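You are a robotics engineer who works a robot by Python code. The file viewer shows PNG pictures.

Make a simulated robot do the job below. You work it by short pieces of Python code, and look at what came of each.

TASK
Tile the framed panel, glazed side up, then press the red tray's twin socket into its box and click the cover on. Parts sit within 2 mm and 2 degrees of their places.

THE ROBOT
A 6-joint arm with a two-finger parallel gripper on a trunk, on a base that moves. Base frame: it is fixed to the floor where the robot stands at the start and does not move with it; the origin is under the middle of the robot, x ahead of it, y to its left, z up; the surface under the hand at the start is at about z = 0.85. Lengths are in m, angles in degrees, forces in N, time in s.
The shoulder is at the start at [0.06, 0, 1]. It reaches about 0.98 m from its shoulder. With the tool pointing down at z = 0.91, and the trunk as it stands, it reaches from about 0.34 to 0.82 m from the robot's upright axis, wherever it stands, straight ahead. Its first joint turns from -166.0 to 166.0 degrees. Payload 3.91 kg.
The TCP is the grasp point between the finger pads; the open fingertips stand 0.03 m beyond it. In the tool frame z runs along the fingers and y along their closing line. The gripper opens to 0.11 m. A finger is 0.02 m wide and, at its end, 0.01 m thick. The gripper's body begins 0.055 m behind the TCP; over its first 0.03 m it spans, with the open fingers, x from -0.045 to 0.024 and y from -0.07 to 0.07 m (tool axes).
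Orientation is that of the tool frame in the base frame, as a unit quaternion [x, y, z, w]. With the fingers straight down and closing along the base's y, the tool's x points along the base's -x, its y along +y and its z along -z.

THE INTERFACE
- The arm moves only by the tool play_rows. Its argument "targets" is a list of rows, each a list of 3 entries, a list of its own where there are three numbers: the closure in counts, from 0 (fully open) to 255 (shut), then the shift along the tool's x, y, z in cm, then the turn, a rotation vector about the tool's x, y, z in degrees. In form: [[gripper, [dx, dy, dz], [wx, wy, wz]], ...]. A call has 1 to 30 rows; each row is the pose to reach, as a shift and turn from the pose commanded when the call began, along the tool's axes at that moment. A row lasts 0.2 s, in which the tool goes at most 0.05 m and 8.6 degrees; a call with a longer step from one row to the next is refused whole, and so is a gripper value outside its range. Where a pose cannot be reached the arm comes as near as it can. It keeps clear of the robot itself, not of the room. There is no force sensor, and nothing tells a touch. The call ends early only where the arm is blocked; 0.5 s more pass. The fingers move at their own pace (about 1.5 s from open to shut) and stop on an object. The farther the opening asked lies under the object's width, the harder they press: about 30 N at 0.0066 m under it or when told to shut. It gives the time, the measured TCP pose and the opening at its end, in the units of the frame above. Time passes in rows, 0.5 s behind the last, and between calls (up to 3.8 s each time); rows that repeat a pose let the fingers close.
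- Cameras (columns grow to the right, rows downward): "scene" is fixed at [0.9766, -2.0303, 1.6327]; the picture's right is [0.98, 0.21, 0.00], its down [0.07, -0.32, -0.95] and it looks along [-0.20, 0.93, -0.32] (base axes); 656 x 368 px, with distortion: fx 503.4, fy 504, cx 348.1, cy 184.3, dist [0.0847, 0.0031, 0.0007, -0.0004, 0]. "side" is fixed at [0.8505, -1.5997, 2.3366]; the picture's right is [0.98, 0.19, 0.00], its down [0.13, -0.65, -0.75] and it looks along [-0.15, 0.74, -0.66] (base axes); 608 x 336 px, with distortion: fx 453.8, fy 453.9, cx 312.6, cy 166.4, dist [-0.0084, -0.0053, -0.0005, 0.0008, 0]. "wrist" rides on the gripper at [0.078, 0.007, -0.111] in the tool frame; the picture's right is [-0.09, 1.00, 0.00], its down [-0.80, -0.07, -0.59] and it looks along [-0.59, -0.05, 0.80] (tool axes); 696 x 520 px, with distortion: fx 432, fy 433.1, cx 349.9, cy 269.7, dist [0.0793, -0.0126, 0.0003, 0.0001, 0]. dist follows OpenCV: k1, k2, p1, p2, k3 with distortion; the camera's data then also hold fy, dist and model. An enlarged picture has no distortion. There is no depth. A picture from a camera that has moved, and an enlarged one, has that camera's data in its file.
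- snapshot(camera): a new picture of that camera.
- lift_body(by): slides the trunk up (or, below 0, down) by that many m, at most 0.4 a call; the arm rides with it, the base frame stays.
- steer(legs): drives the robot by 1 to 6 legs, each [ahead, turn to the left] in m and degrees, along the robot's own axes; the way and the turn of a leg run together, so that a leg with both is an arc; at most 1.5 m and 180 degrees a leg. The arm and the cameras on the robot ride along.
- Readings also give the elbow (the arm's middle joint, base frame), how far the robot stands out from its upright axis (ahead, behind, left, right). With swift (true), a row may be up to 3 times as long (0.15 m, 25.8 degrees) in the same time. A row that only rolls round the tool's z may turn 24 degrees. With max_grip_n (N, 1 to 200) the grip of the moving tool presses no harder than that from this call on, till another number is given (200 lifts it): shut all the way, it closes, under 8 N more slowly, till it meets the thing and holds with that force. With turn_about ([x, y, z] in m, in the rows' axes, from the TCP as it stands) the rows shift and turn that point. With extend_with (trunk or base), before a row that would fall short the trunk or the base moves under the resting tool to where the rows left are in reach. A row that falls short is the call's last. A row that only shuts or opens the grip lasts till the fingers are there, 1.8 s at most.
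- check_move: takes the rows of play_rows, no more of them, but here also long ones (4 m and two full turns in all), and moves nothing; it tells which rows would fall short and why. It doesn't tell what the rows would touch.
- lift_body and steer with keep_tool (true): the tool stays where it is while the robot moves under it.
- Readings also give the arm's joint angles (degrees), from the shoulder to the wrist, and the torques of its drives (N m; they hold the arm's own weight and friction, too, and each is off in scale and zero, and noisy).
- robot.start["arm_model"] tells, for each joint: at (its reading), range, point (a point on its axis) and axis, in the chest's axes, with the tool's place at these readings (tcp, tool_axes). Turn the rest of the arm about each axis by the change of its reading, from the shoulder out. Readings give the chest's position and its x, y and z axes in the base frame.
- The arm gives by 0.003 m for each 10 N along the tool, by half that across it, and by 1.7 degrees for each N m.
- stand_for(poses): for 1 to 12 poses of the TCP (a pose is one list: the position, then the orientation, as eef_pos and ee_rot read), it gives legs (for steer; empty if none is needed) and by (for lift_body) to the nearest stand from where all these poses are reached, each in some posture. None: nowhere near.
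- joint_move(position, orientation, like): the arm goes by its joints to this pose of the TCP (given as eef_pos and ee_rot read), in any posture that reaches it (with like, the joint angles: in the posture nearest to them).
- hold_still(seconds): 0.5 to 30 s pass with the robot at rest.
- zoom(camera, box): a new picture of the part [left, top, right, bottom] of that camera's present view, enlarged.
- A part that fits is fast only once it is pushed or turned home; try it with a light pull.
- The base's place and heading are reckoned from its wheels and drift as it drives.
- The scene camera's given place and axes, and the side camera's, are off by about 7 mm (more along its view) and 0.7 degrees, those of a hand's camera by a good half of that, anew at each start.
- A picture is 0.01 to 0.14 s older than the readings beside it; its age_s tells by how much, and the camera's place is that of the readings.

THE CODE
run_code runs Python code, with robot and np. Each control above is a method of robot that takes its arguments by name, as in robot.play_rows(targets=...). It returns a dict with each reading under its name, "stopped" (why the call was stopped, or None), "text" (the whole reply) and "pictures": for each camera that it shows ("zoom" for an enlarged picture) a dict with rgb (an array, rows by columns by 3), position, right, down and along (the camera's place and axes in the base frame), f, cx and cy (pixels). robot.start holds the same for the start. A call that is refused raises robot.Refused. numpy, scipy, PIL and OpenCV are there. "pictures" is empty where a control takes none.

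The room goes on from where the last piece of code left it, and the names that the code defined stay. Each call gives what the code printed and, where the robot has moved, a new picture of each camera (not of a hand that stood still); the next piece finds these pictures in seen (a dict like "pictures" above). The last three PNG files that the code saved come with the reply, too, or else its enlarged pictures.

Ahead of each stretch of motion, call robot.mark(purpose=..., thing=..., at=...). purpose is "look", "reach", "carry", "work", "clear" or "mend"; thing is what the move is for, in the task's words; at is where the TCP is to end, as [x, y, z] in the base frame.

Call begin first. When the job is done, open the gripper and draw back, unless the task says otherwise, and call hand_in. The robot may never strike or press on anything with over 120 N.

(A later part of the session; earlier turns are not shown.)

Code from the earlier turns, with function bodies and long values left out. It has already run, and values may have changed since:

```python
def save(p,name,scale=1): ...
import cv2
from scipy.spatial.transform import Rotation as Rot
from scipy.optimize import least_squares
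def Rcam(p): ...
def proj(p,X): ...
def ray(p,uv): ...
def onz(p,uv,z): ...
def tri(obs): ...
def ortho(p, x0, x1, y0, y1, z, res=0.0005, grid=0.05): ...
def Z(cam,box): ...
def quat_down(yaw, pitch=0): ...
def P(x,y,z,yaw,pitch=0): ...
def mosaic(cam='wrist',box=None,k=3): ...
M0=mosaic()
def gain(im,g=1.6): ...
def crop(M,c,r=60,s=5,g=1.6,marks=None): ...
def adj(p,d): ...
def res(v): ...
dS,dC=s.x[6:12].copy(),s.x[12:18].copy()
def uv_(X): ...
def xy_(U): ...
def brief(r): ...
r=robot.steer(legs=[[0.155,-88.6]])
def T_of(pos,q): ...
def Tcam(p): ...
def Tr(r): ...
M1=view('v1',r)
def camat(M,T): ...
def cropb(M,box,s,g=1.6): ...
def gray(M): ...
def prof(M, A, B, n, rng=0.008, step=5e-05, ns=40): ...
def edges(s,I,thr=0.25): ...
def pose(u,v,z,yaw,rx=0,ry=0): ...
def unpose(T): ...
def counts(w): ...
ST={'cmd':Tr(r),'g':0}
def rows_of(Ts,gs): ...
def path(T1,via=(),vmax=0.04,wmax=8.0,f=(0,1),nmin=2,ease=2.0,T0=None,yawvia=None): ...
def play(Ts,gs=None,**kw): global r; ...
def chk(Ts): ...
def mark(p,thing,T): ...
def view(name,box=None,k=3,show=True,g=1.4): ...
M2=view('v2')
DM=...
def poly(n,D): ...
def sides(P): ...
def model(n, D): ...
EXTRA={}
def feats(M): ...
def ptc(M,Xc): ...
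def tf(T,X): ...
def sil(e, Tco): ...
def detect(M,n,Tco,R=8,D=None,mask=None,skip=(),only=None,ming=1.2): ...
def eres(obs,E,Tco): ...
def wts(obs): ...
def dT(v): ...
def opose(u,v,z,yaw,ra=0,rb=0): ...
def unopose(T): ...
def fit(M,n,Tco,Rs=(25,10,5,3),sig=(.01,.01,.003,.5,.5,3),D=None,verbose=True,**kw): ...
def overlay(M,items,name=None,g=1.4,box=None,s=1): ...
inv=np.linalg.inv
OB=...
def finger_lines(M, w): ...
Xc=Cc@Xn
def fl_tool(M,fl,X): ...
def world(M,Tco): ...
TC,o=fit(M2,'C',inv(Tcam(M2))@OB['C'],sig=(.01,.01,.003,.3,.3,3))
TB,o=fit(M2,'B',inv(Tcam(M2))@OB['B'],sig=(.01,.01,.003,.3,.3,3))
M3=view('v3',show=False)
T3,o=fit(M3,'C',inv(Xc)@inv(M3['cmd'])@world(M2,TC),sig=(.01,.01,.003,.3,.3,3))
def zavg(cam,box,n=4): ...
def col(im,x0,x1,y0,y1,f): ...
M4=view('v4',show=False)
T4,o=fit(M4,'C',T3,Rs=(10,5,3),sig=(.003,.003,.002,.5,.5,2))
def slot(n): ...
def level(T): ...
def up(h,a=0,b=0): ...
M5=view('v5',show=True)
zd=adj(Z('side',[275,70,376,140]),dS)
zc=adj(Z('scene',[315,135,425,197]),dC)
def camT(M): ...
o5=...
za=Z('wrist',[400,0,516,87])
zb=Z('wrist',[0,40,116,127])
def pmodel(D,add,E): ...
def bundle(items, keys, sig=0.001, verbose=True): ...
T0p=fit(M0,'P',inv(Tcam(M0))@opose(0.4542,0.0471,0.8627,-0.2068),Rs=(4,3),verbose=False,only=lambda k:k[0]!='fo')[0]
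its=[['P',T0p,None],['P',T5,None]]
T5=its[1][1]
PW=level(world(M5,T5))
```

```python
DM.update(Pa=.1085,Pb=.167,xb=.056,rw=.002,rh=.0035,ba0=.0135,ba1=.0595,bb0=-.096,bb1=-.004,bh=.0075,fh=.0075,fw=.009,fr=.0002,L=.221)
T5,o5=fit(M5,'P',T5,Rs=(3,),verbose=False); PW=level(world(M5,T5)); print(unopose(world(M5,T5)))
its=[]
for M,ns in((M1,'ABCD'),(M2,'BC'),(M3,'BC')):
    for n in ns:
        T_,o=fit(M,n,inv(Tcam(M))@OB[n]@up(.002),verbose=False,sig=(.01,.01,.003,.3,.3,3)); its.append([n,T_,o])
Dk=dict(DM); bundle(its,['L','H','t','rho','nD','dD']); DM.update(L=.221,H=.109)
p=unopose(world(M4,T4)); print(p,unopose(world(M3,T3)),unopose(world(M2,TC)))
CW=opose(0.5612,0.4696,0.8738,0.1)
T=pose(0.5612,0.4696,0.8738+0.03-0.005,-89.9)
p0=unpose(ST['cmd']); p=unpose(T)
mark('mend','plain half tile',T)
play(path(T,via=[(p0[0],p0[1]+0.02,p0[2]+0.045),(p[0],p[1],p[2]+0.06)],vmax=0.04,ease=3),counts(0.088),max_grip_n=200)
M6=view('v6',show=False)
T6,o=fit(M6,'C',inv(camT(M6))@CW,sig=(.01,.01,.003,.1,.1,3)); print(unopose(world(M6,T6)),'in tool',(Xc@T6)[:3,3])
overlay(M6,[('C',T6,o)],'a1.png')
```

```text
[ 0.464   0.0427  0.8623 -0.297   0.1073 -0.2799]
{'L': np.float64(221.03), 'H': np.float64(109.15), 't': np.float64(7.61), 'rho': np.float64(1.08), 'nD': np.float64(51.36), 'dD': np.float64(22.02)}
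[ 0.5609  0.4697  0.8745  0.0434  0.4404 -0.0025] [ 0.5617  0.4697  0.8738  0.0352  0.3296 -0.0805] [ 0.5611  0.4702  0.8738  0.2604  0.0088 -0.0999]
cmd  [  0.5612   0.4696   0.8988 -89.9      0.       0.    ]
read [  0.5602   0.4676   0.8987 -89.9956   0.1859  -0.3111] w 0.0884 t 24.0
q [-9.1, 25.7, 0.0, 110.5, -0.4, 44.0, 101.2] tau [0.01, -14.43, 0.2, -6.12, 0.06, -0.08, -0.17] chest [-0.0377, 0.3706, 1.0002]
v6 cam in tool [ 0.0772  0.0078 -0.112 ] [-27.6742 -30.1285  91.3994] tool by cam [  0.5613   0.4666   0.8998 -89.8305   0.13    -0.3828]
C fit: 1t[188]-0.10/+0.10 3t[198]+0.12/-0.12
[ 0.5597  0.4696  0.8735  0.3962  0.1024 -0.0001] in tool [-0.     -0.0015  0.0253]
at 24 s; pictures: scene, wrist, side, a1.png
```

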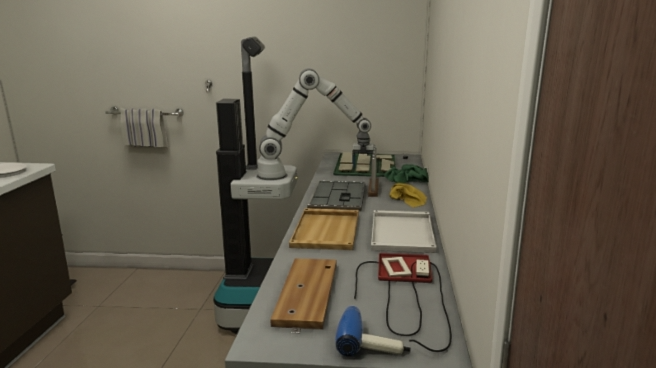

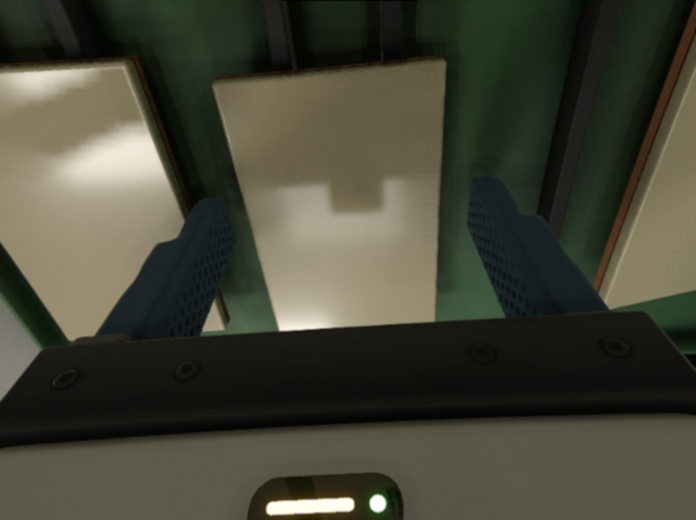

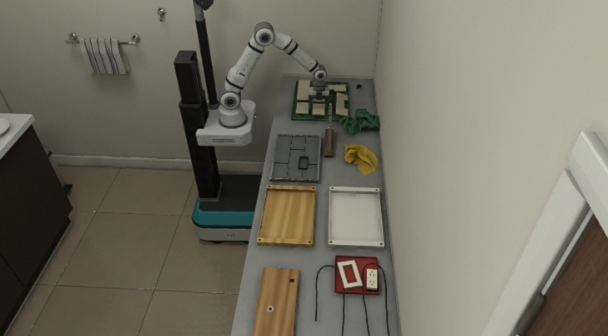

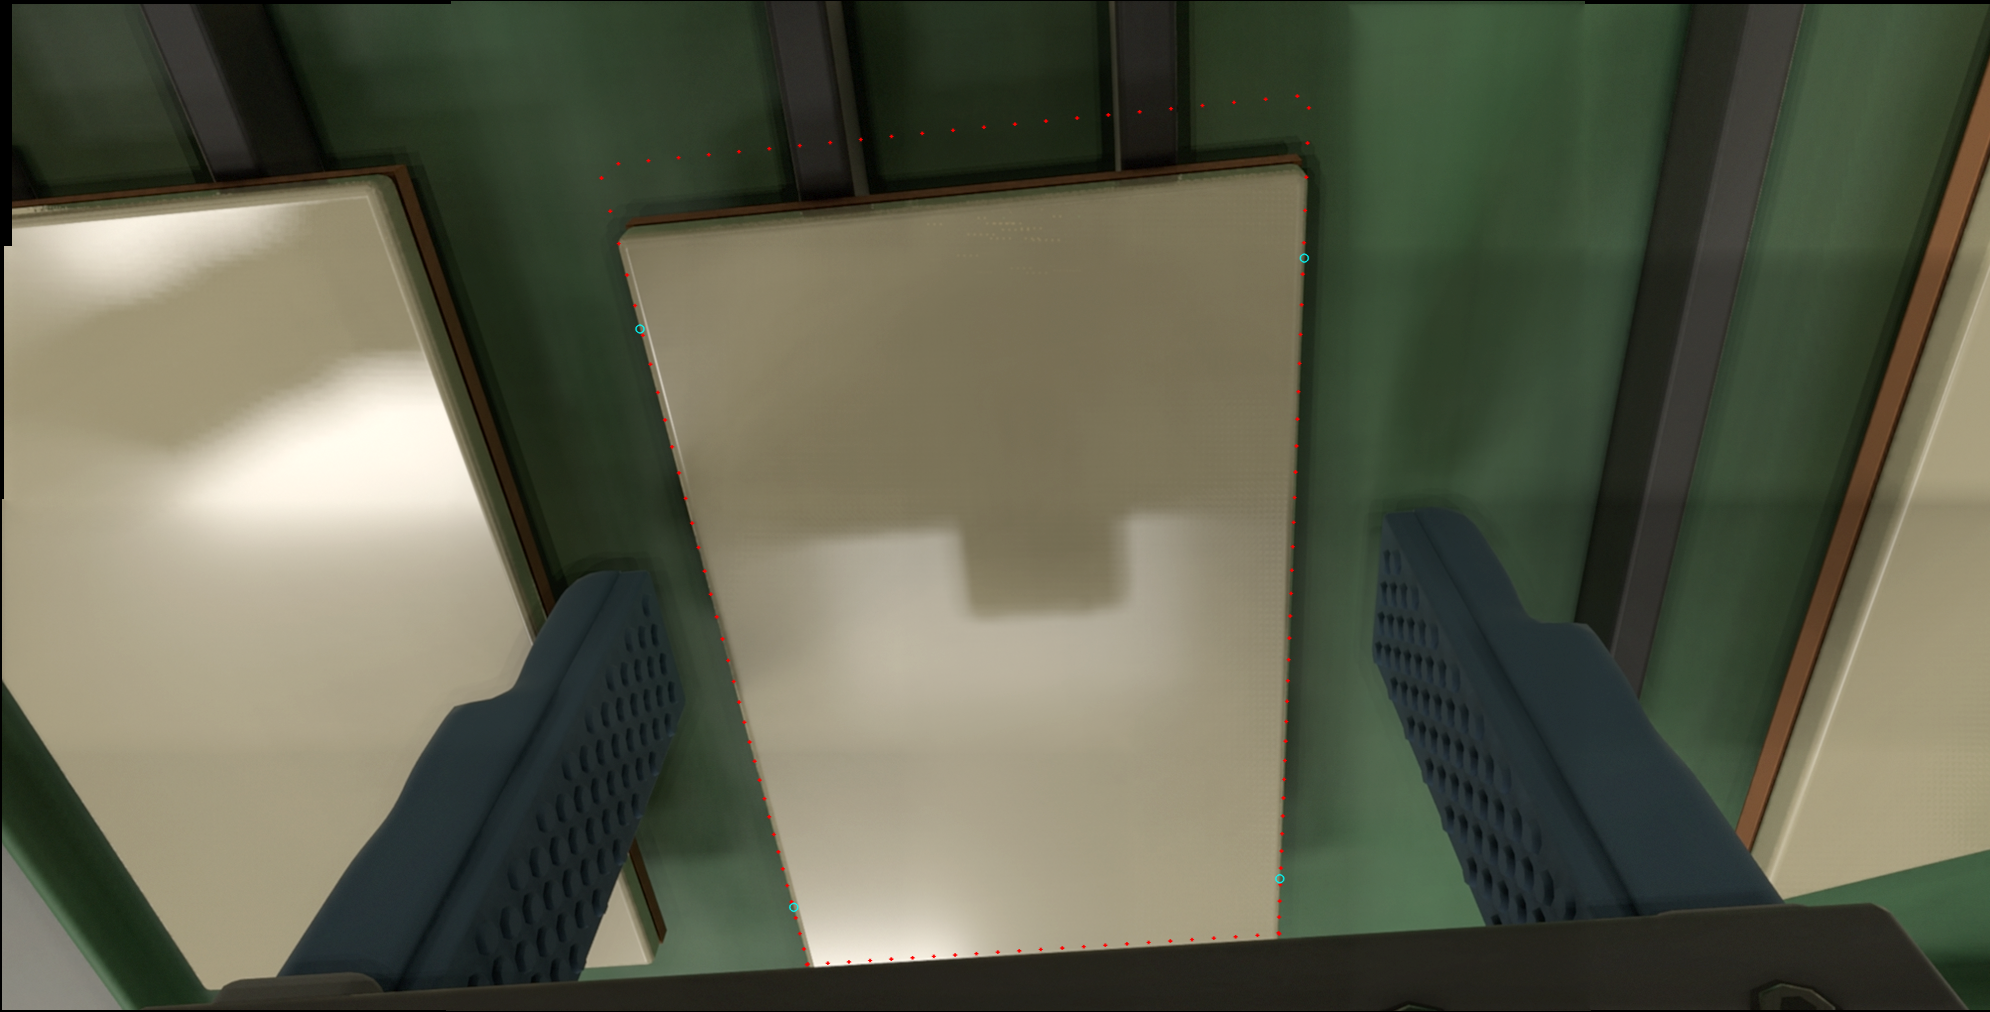

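```python
DM.update(t=.0075,rho=.001)
T6,o=fit(M6,'C',inv(camT(M6))@CW@up(0,0,-.0065),sig=(.01,.01,.003,.3,.3,3)); print(unopose(world(M6,T6)),'in tool',(Xc@T6)[:3,3])
T6b,o=fit(M6,'B',inv(camT(M6))@world(M2,TB),sig=(.01,.01,.003,.3,.3,3)); print(unopose(world(M6,T6b)),'in tool',(Xc@T6b)[:3,3])
p=unopose(world(M6,T6)); pc=unpose(ST['cmd'])
T=pose(p[0],p[1],pc[2]-0.0003,p[3]-90)
mark('mend','plain half tile',T)
Ts=path(T,nmin=2,ease=1)
play(Ts+[T],[ST['g']]*len(Ts)+[counts(0.0635)])
M7=view('v7',show=False)
T7,o=fit(M7,'C',inv(camT(M7))@world(M6,T6),Rs=(12,6,3),sig=(.003,.003,.002,.5,.5,2)); print(unopose(world(M7,T7)),'in tool',(Xc@T7)[:3,3])
za=Z('wrist',[210,180,326,267]); zb=Z('wrist',[390,165,506,252])
save(np.hstack([gain(za['rgb'],1.8),gain(zb['rgb'],1.8)]),'a2.png',1.3)
zc=zavg('scene',[310,128,420,190],2); save(cropb(zc,[200,100,440,300],5,1.7),'a3.png')
```

```text
C fit: 1t[189]-0.03/+0.02 2b[113]-0.01/+0.01 3t[199]+0.03/-0.03
[ 0.5598  0.4643  0.8734  0.3756  0.5803 -0.0176] in tool [-0.0053 -0.0014  0.0254]
B fit: 1b[126]-0.00/+0.00 2b[77]-0.01/+0.01 3t[104]+0.02/-0.03
[0.4673 0.471  0.873  0.1103 0.3933 0.164 ] in tool [ 0.0015 -0.0939  0.0258]
cmd  [  0.5598   0.4643   0.8985 -89.6244   0.       0.    ]
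read [  0.5604   0.4625   0.8964 -89.6724   0.2612  -0.2234] w 0.0691 t 25.8
q [-8.5, 25.5, 0.0, 110.8, -0.3, 43.9, 100.3] tau [-0.35, -15.35, 0.19, -6.0, -0.03, -0.04, -0.11] chest [-0.0376, 0.3707, 1.0001]
v7 cam in tool [ 0.0785  0.006  -0.1142] [-27.7088 -30.0404  91.4308] tool by cam [  0.5599   0.4629   0.8997 -89.5063   0.1236  -0.2625]
C fit: 1t[161]-0.00/+0.00 3t[191]+0.00/-0.00
[ 0.5598  0.4643  0.8742  0.1846  0.6451 -0.0101] in tool [-0.      0.0001  0.0243]
at 26 s; pictures: scene, wrist, side, a2.png, a3.png
```

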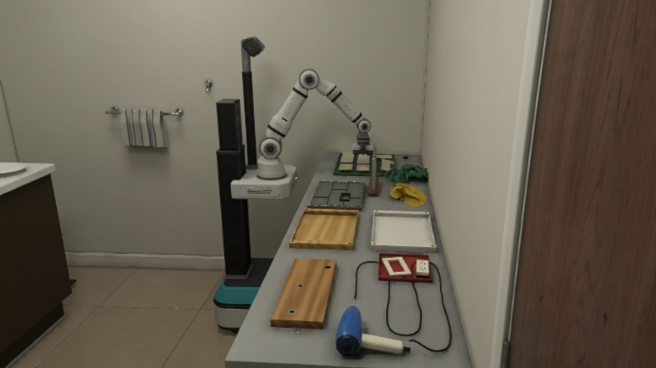

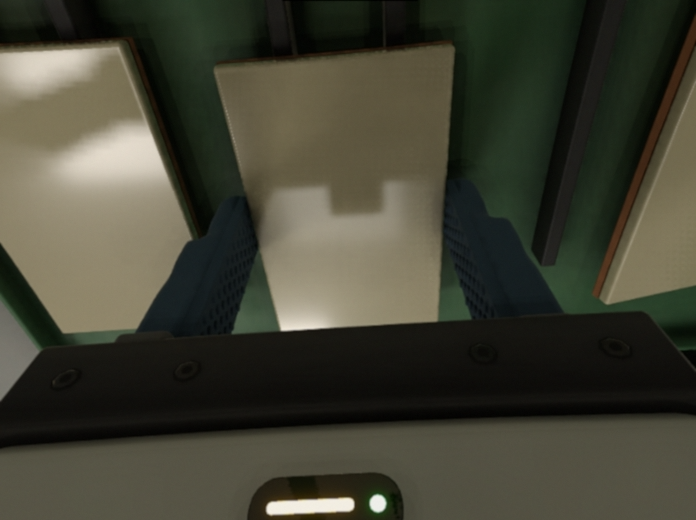

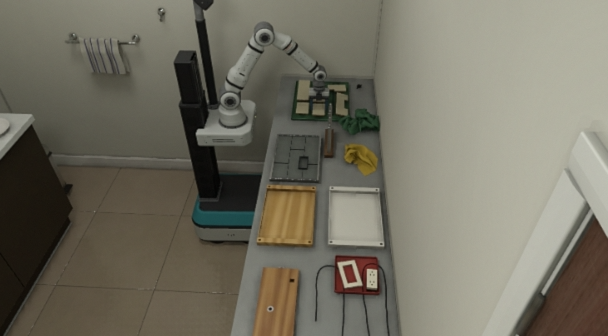

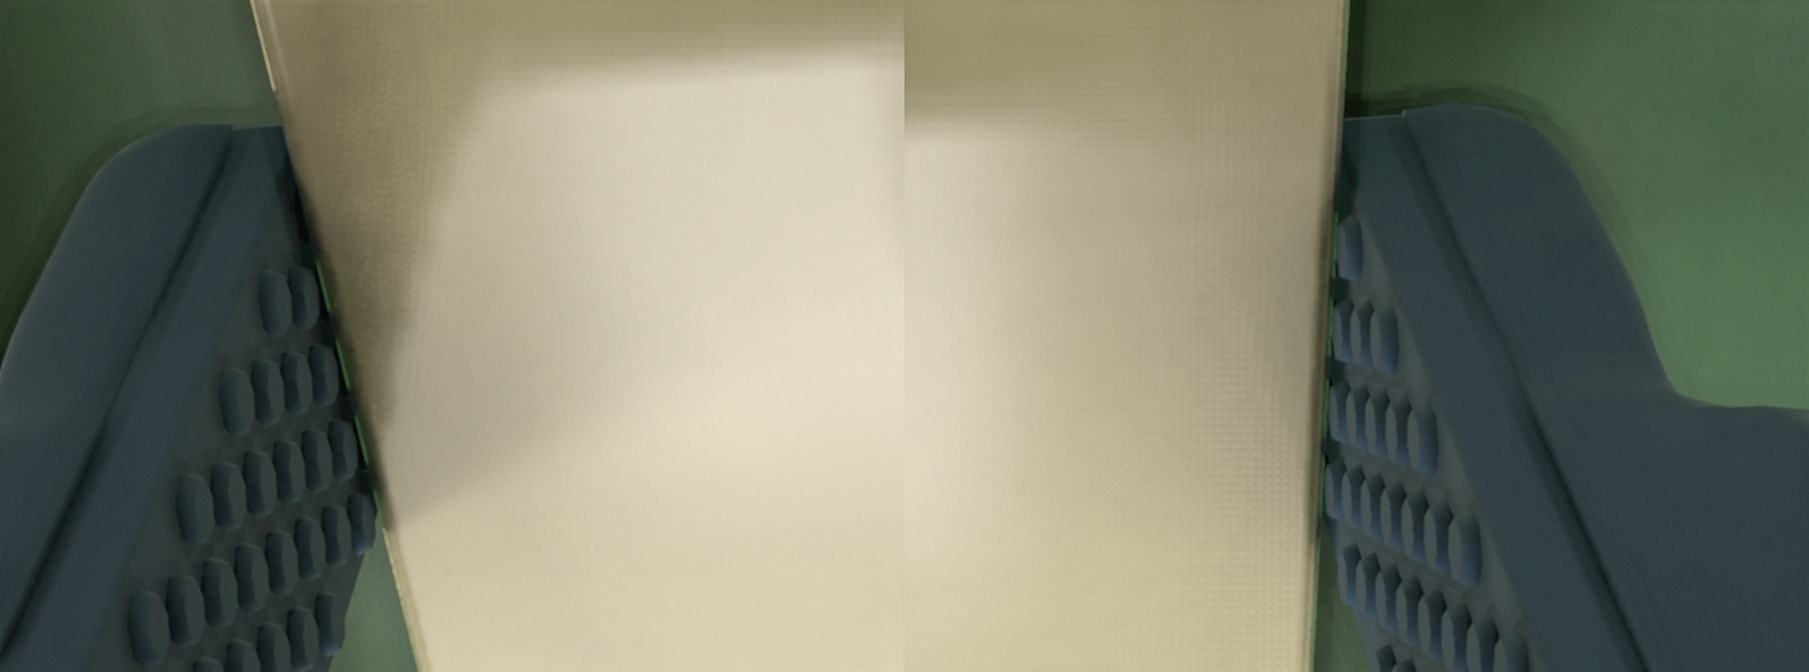

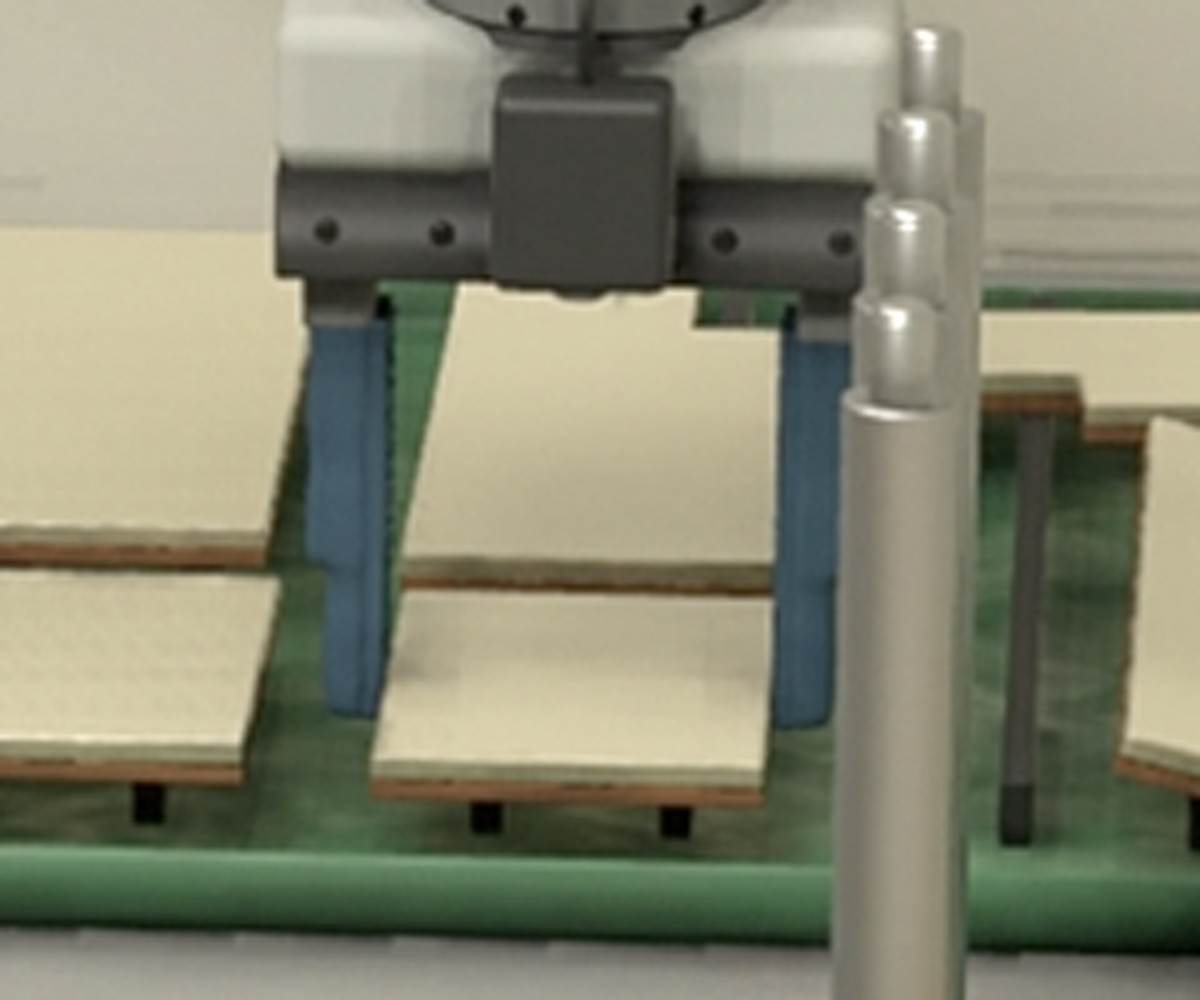

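```python
pc=unpose(ST['cmd']); T=pose(pc[0],pc[1],pc[2]+0.012,pc[3])
mark('mend','plain half tile',T)
play(path(T,vmax=0.006,nmin=3,ease=1.5))
M8=view('v8',show=False)
T8,o=fit(M8,'C',T7@up(0,0,-.001),Rs=(25,12,6,3),sig=(.003,.003,.002,1,1,2)); print(unopose(world(M8,T8)),'in tool',(Xc@T8)[:3,3])
overlay(M8,[('C',T8,o)],'a1.png')
zc=zavg('scene',[310,128,420,190],2); save(cropb(zc,[200,100,440,300],5,1.7),'a3.png')
```

```text
cmd  [  0.5598   0.4643   0.9105 -89.6244   0.       0.    ]
read [  0.5595   0.4632   0.9084 -89.6724   0.1868  -0.3105] w 0.0691 t 26.9
q [-8.6, 24.5, 0.0, 110.3, -0.3, 45.4, 100.4] tau [-0.63, -14.62, 0.07, -6.5, -0.01, 0.01, -0.06] chest [-0.0377, 0.3706, 1.0001]
v8 cam in tool [ 0.0783  0.007  -0.1148] [-27.5641 -29.9642  91.5974] tool by cam [  0.5598   0.4637   0.9121 -89.6511   0.0385  -0.1992]
C fit: 1t[157]-0.00/+0.00 2b[128]+0.00/-0.00 3t[180]-0.00/+0.00
[0.5598 0.463  0.8861 0.1817 0.6351 0.0596] in tool [-0.0013  0.0001  0.0244]
at 27 s; pictures: scene, wrist, side, a1.png, a3.png
```

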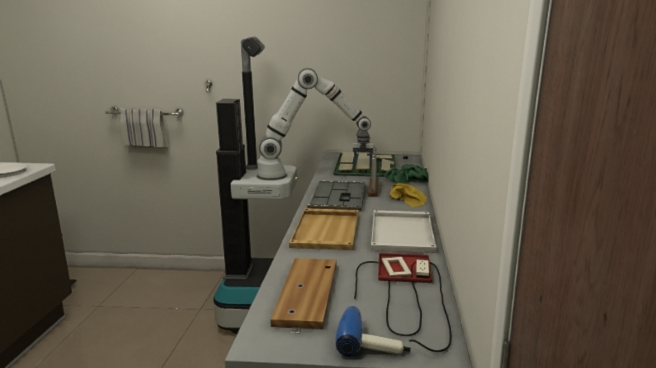

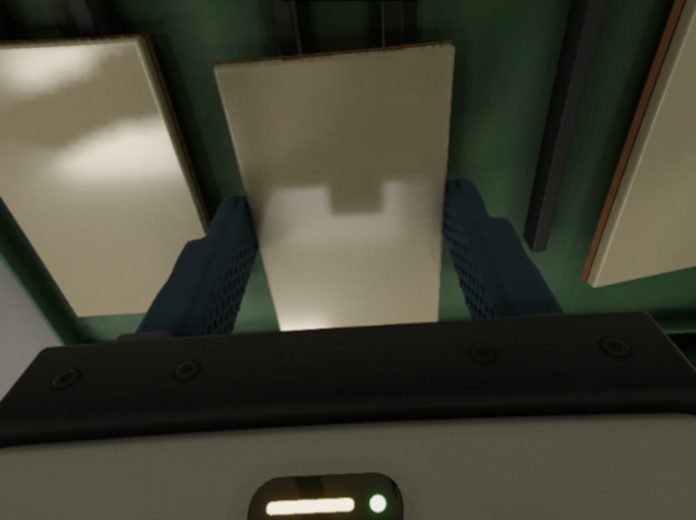

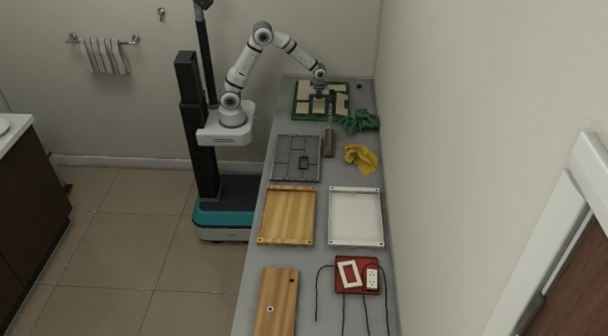

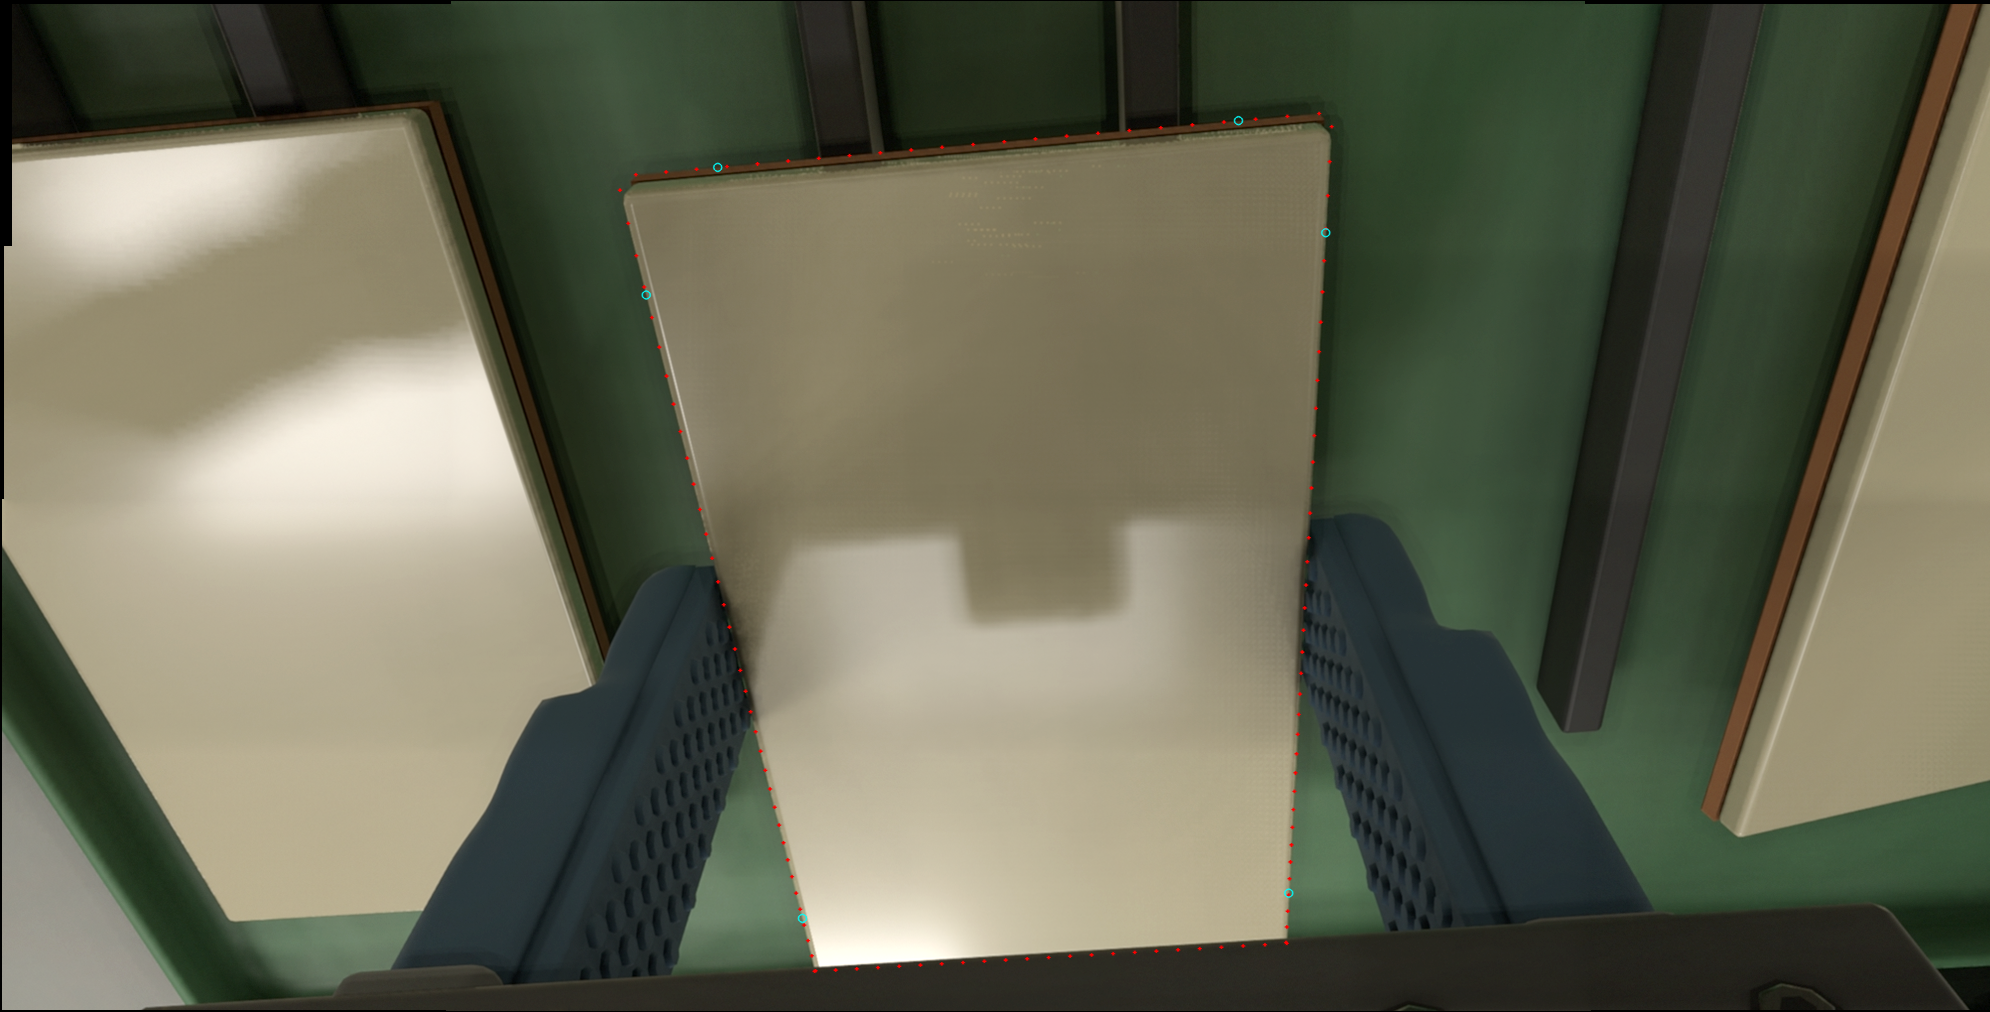

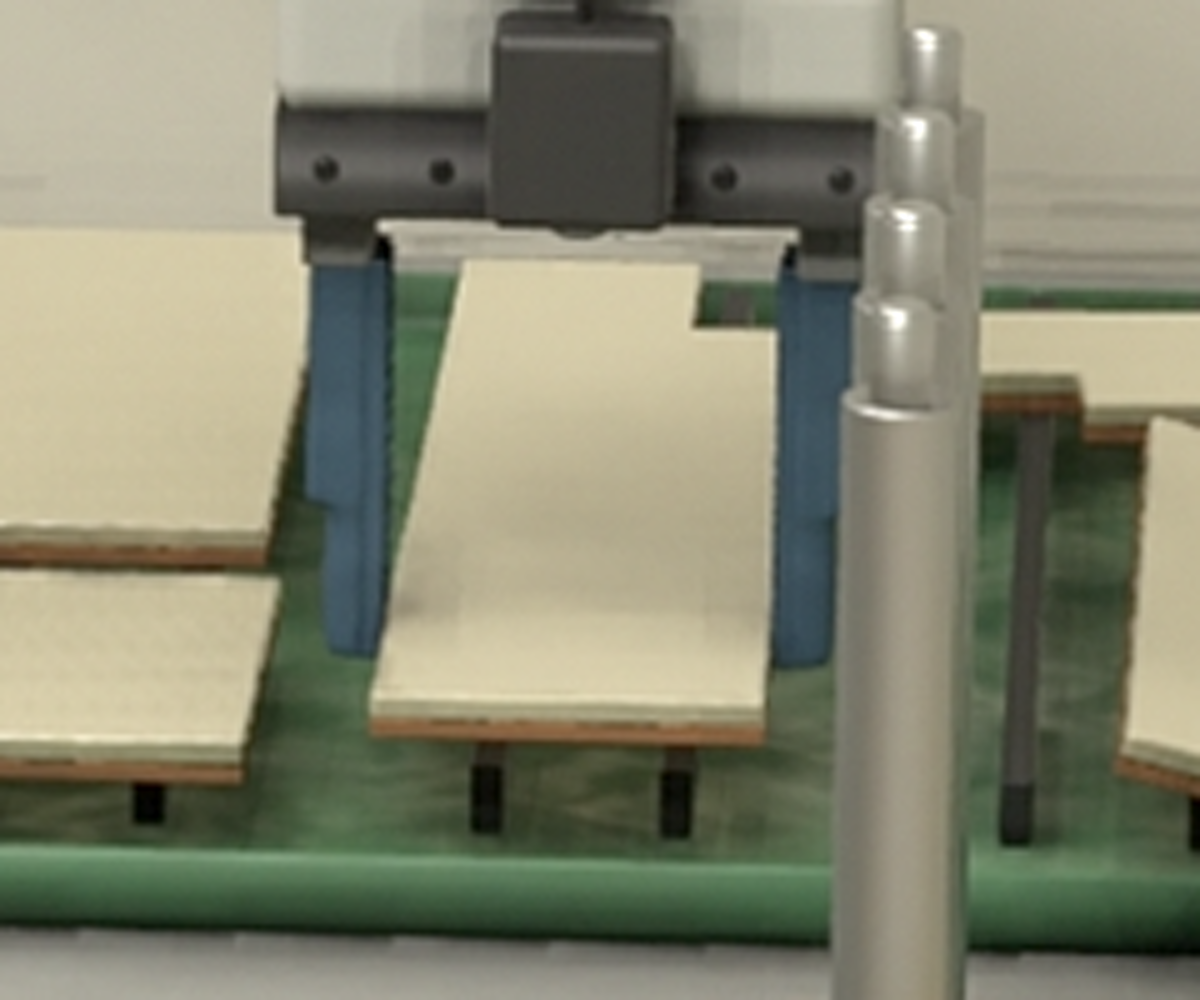

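```python
G=inv(ST['cmd'])@level(world(M8,T8))
PW=opose(0.464,0.0427,0.8626,-0.297)
T=PW@up(0.0105,0,-0.0005)@slot('C')@inv(G); p=unpose(T); p0=unpose(ST['cmd'])
Ts=path(T,via=[(p0[0]-0.003,p0[1]-0.01,p0[2]+0.022),(p[0]+0.003,p[1]+0.02,p[2]+0.035)],vmax=0.03,ease=3.5)
mark('carry','plain half tile',PW@slot('C')@inv(G))
play(Ts)
def tilemask(M,n,Tco,grow=0.0003):
    P_=np.array(poly(n,DM)); m=np.zeros(M['rgb'].shape[:2],np.uint8)
    # densify and clip behind-camera parts
    for a,b,nn in sides(P_):
        q=np.array([np.r_[a+nn*grow,0],np.r_[b+nn*grow,0],np.r_[b+nn*grow,-DM['t']],np.r_[a+nn*grow,-DM['t']]]); cv2.fillPoly(m,[ptc(M,tf(Tco,q)).round().astype(np.int32)],1)
    cv2.fillPoly(m,[ptc(M,tf(Tco,np.c_[P_,np.zeros(len(P_))])).round().astype(np.int32)],1)
    return m>0
PLACED={}
def rel(M,n,Tt,Rs=(25,12,6,3),Rt=(8,4,3),pskip=(),tskip=(),name='a1.png',tsig=(.002,.002,.0015,.4,.3,1.5),psig=(.003,.003,.002,.2,.2,1),Tp=None,g=1.6):
    Tt,ot=fit(M,n,Tt,Rs=Rt,sig=tsig,skip=tskip)
    if Tp is None: Tp=inv(camT(M))@PW
    m=tilemask(M,n,Tt)
    for k,S in PLACED.items(): m|=tilemask(M,k,Tp@S,0.0006)
    c=np.eye(4); c[:3,3]=slot(n)[:3,3]*[1,1,0]
    # fit the panel about the field's middle
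    EXTRA['Pc']=lambda D,add,E,c=c:{k:(e[0]-c[:3,3],e[1]-c[:3,3])+e[2:] for k,e in pmodel(D,add,E).items()}
    Tpc,op=fit(M,'Pc',Tp@c,Rs=Rs,sig=psig,mask=m,skip=pskip); Tp=Tpc@inv(c)
    E=inv(Tp@slot(n))@Tt; e=np.r_[E[:3,3]*1000,Rot.from_matrix(E[:3,:3]).as_rotvec(degrees=True)]
    print('tile off its place: a,b,z mm',e[:3].round(2),'ra,rb,yaw',e[3:].round(2),'| in tool',((Xc@Tt)[:3,3]*1000).round(2),'| panel',unopose(world(M,Tp)))
    if name: overlay(M,[(n,Tt,ot),('P',Tp,op)],name,g=g)
    M['rel']=(Tt,Tp,e); M['obs']=(ot,op); return Tt,Tp,e
M9=view('v9',show=False)
Tt,Tp,e=rel(M9,'C',T8)
```

```text
cmd  [  0.4645   0.1555   0.905  -90.1031   0.       0.    ]
read [  0.4629   0.154    0.9044 -90.0824   0.       0.    ] w 0.0691 t 30.3
q [31.7, 19.7, 0.0, 119.0, -0.1, 41.3, 60.4] tau [-0.5, -13.82, 0.12, -5.29, -0.11, -0.04, -0.06] chest [-0.0376, 0.3705, 1.0001]
v9 cam in tool [ 0.0777  0.0072 -0.1152] [-27.4885 -30.3428  91.5654] tool by cam [  0.4627   0.1535   0.9087 -90.1543   0.1258  -0.0697]
C fit: 1t[160]+0.01/-0.01 2b[128]-0.00/+0.00 3t[183]-0.01/+0.01
Pc fit: fr1b[207]-0.22/-0.05 fr1f[209]-0.00/+0.04 fr2t[262]+0.05/-0.05 fr3b[224]-0.01/+0.02 fr3f[206]-0.26/-0.05 fo1t[165]-0.04/-0.06 fo3t[186]-0.05/-0.09
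tile off its place: a,b,z mm [ 0.29  0.07 10.9 ] ra,rb,yaw [0.37 0.34 0.  ] | in tool [-1.27  0.1  24.27] | panel [ 0.4638  0.0422  0.862  -0.2897  0.1548 -0.2789]
at 30 s; pictures: scene, wrist, side, a1.png
```

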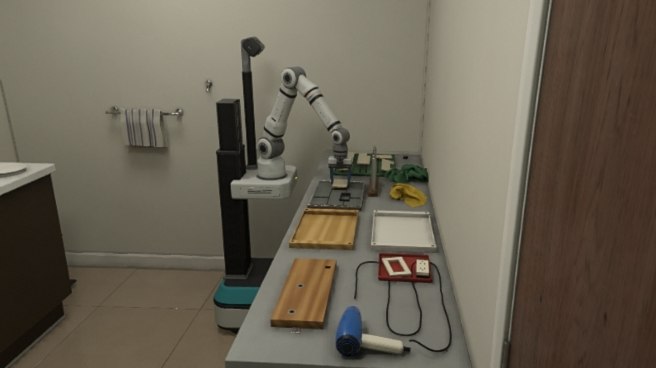

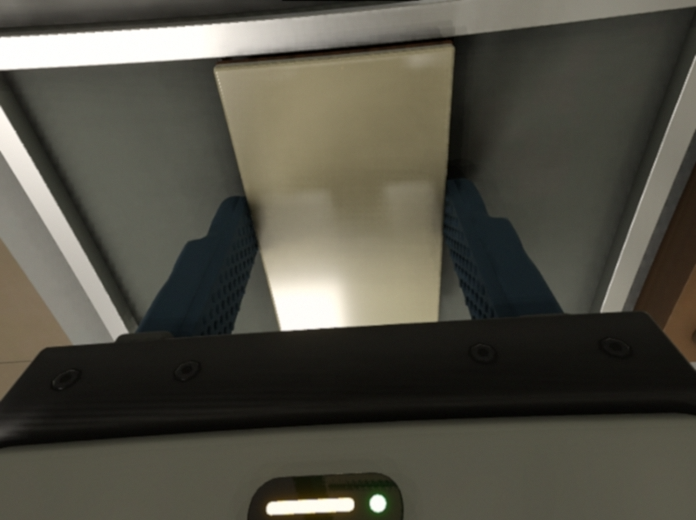

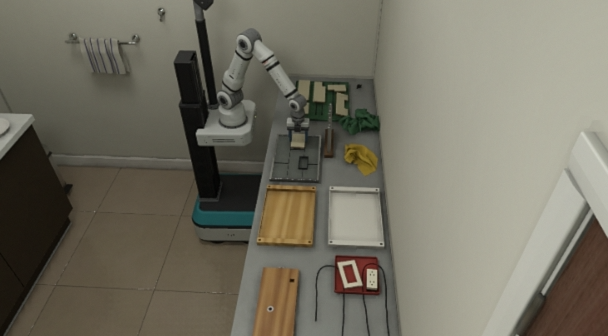

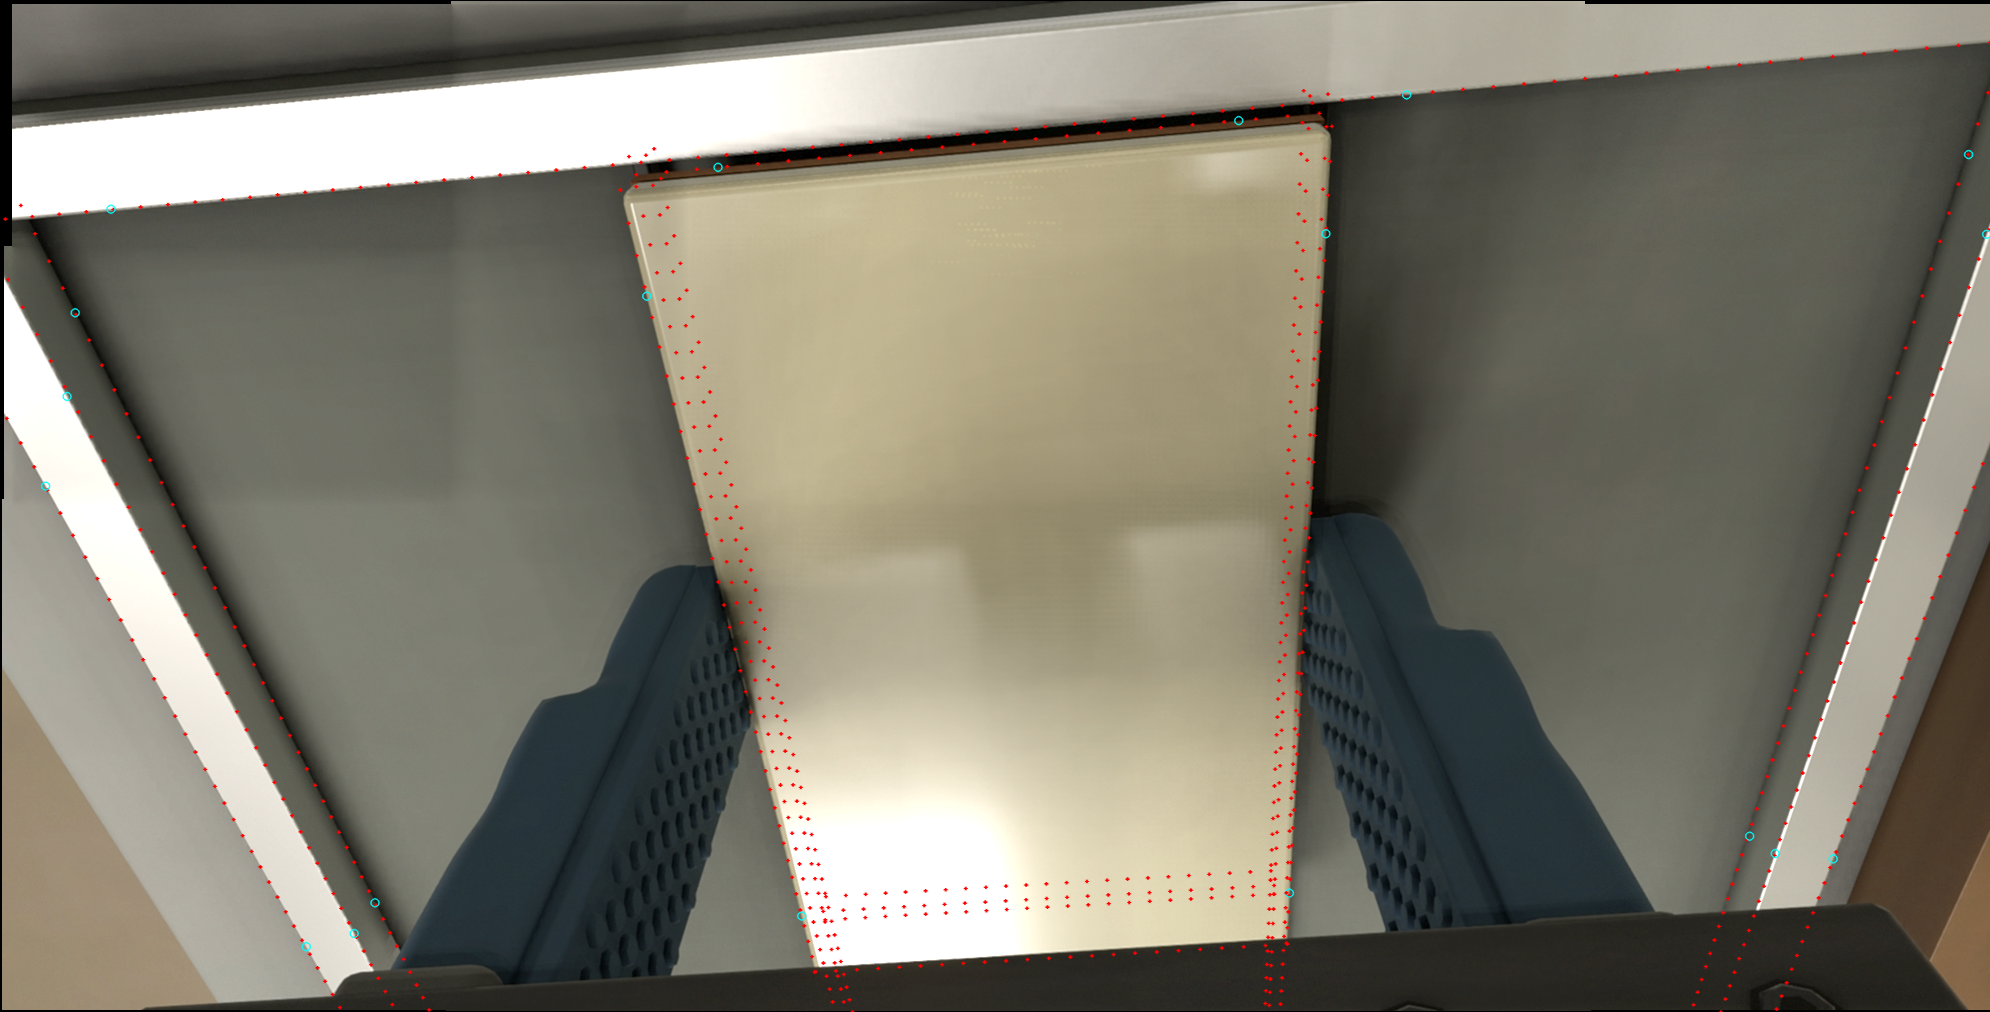

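```python
def goal(M,n,h,a=0,b=0,tilt=0.0,ra=0,rb=0,yaw=0):
    # commanded pose that brings the held tile to h over its place; tilt: share of the seen tilt that is corrected
    Tt,Tp,e=M['rel']; Wt=world(M,Tt); S=world(M,Tp)@slot(n)
    want=np.eye(4); want[:3,3]=[a,b,h]; want[:3,:3]=Rot.from_rotvec([e[3]*(1-tilt)+ra,e[4]*(1-tilt)+rb,yaw],degrees=True).as_matrix()
    return S@want@inv(Wt)@M['cmd']
T=goal(M9,'C',0.0021); mark('carry','plain half tile',T)
play(path(T,vmax=0.004,nmin=3,ease=1.5))
M10=view('v10',show=False)
Tt,Tp,e=rel(M10,'C',Tt,Rs=(10,5,3),Tp=inv(camT(M10))@world(M9,Tp))
zc=zavg('scene',[290,160,400,222],2); save(cropb(zc,[160,60,420,260],5,1.9),'a3.png')
```

```text
cmd  [  0.4643   0.1554   0.8961 -90.1073   0.       0.    ]
read [  0.4631   0.1526   0.8978 -90.0824  -0.0748  -0.0868] w 0.0691 t 31.5
q [31.7, 20.5, 0.0, 119.3, -0.1, 40.2, 60.4] tau [-0.19, -13.0, 0.01, -5.15, 0.11, -0.2, -0.14] chest [-0.0377, 0.3706, 1.0002]
v10 cam in tool [ 0.0796  0.0079 -0.1136] [-27.477  -30.1378  91.4467] tool by cam [  0.4641   0.1543   0.9003 -89.9827  -0.0235  -0.0331]
C fit: 1t[161]+0.00/-0.00 3t[184]-0.00/+0.00
Pc fit: fr1b[201]-0.16/-0.04 fr1f[172]-0.01/+0.02 fr2t[226]+0.01/-0.02 fr3b[214]+0.02/+0.02 fr3f[185]-0.22/-0.06 fo1t[124]-0.05/-0.07 fo3t[154]-0.04/-0.05
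tile off its place: a,b,z mm [ 0.33 -0.23  3.08] ra,rb,yaw [ 0.29  0.41 -0.04] | in tool [-1.27  0.09 24.23] | panel [ 0.4636  0.0424  0.861  -0.2477  0.178  -0.3553]
at 32 s; pictures: scene, wrist, side, a1.png, a3.png
```

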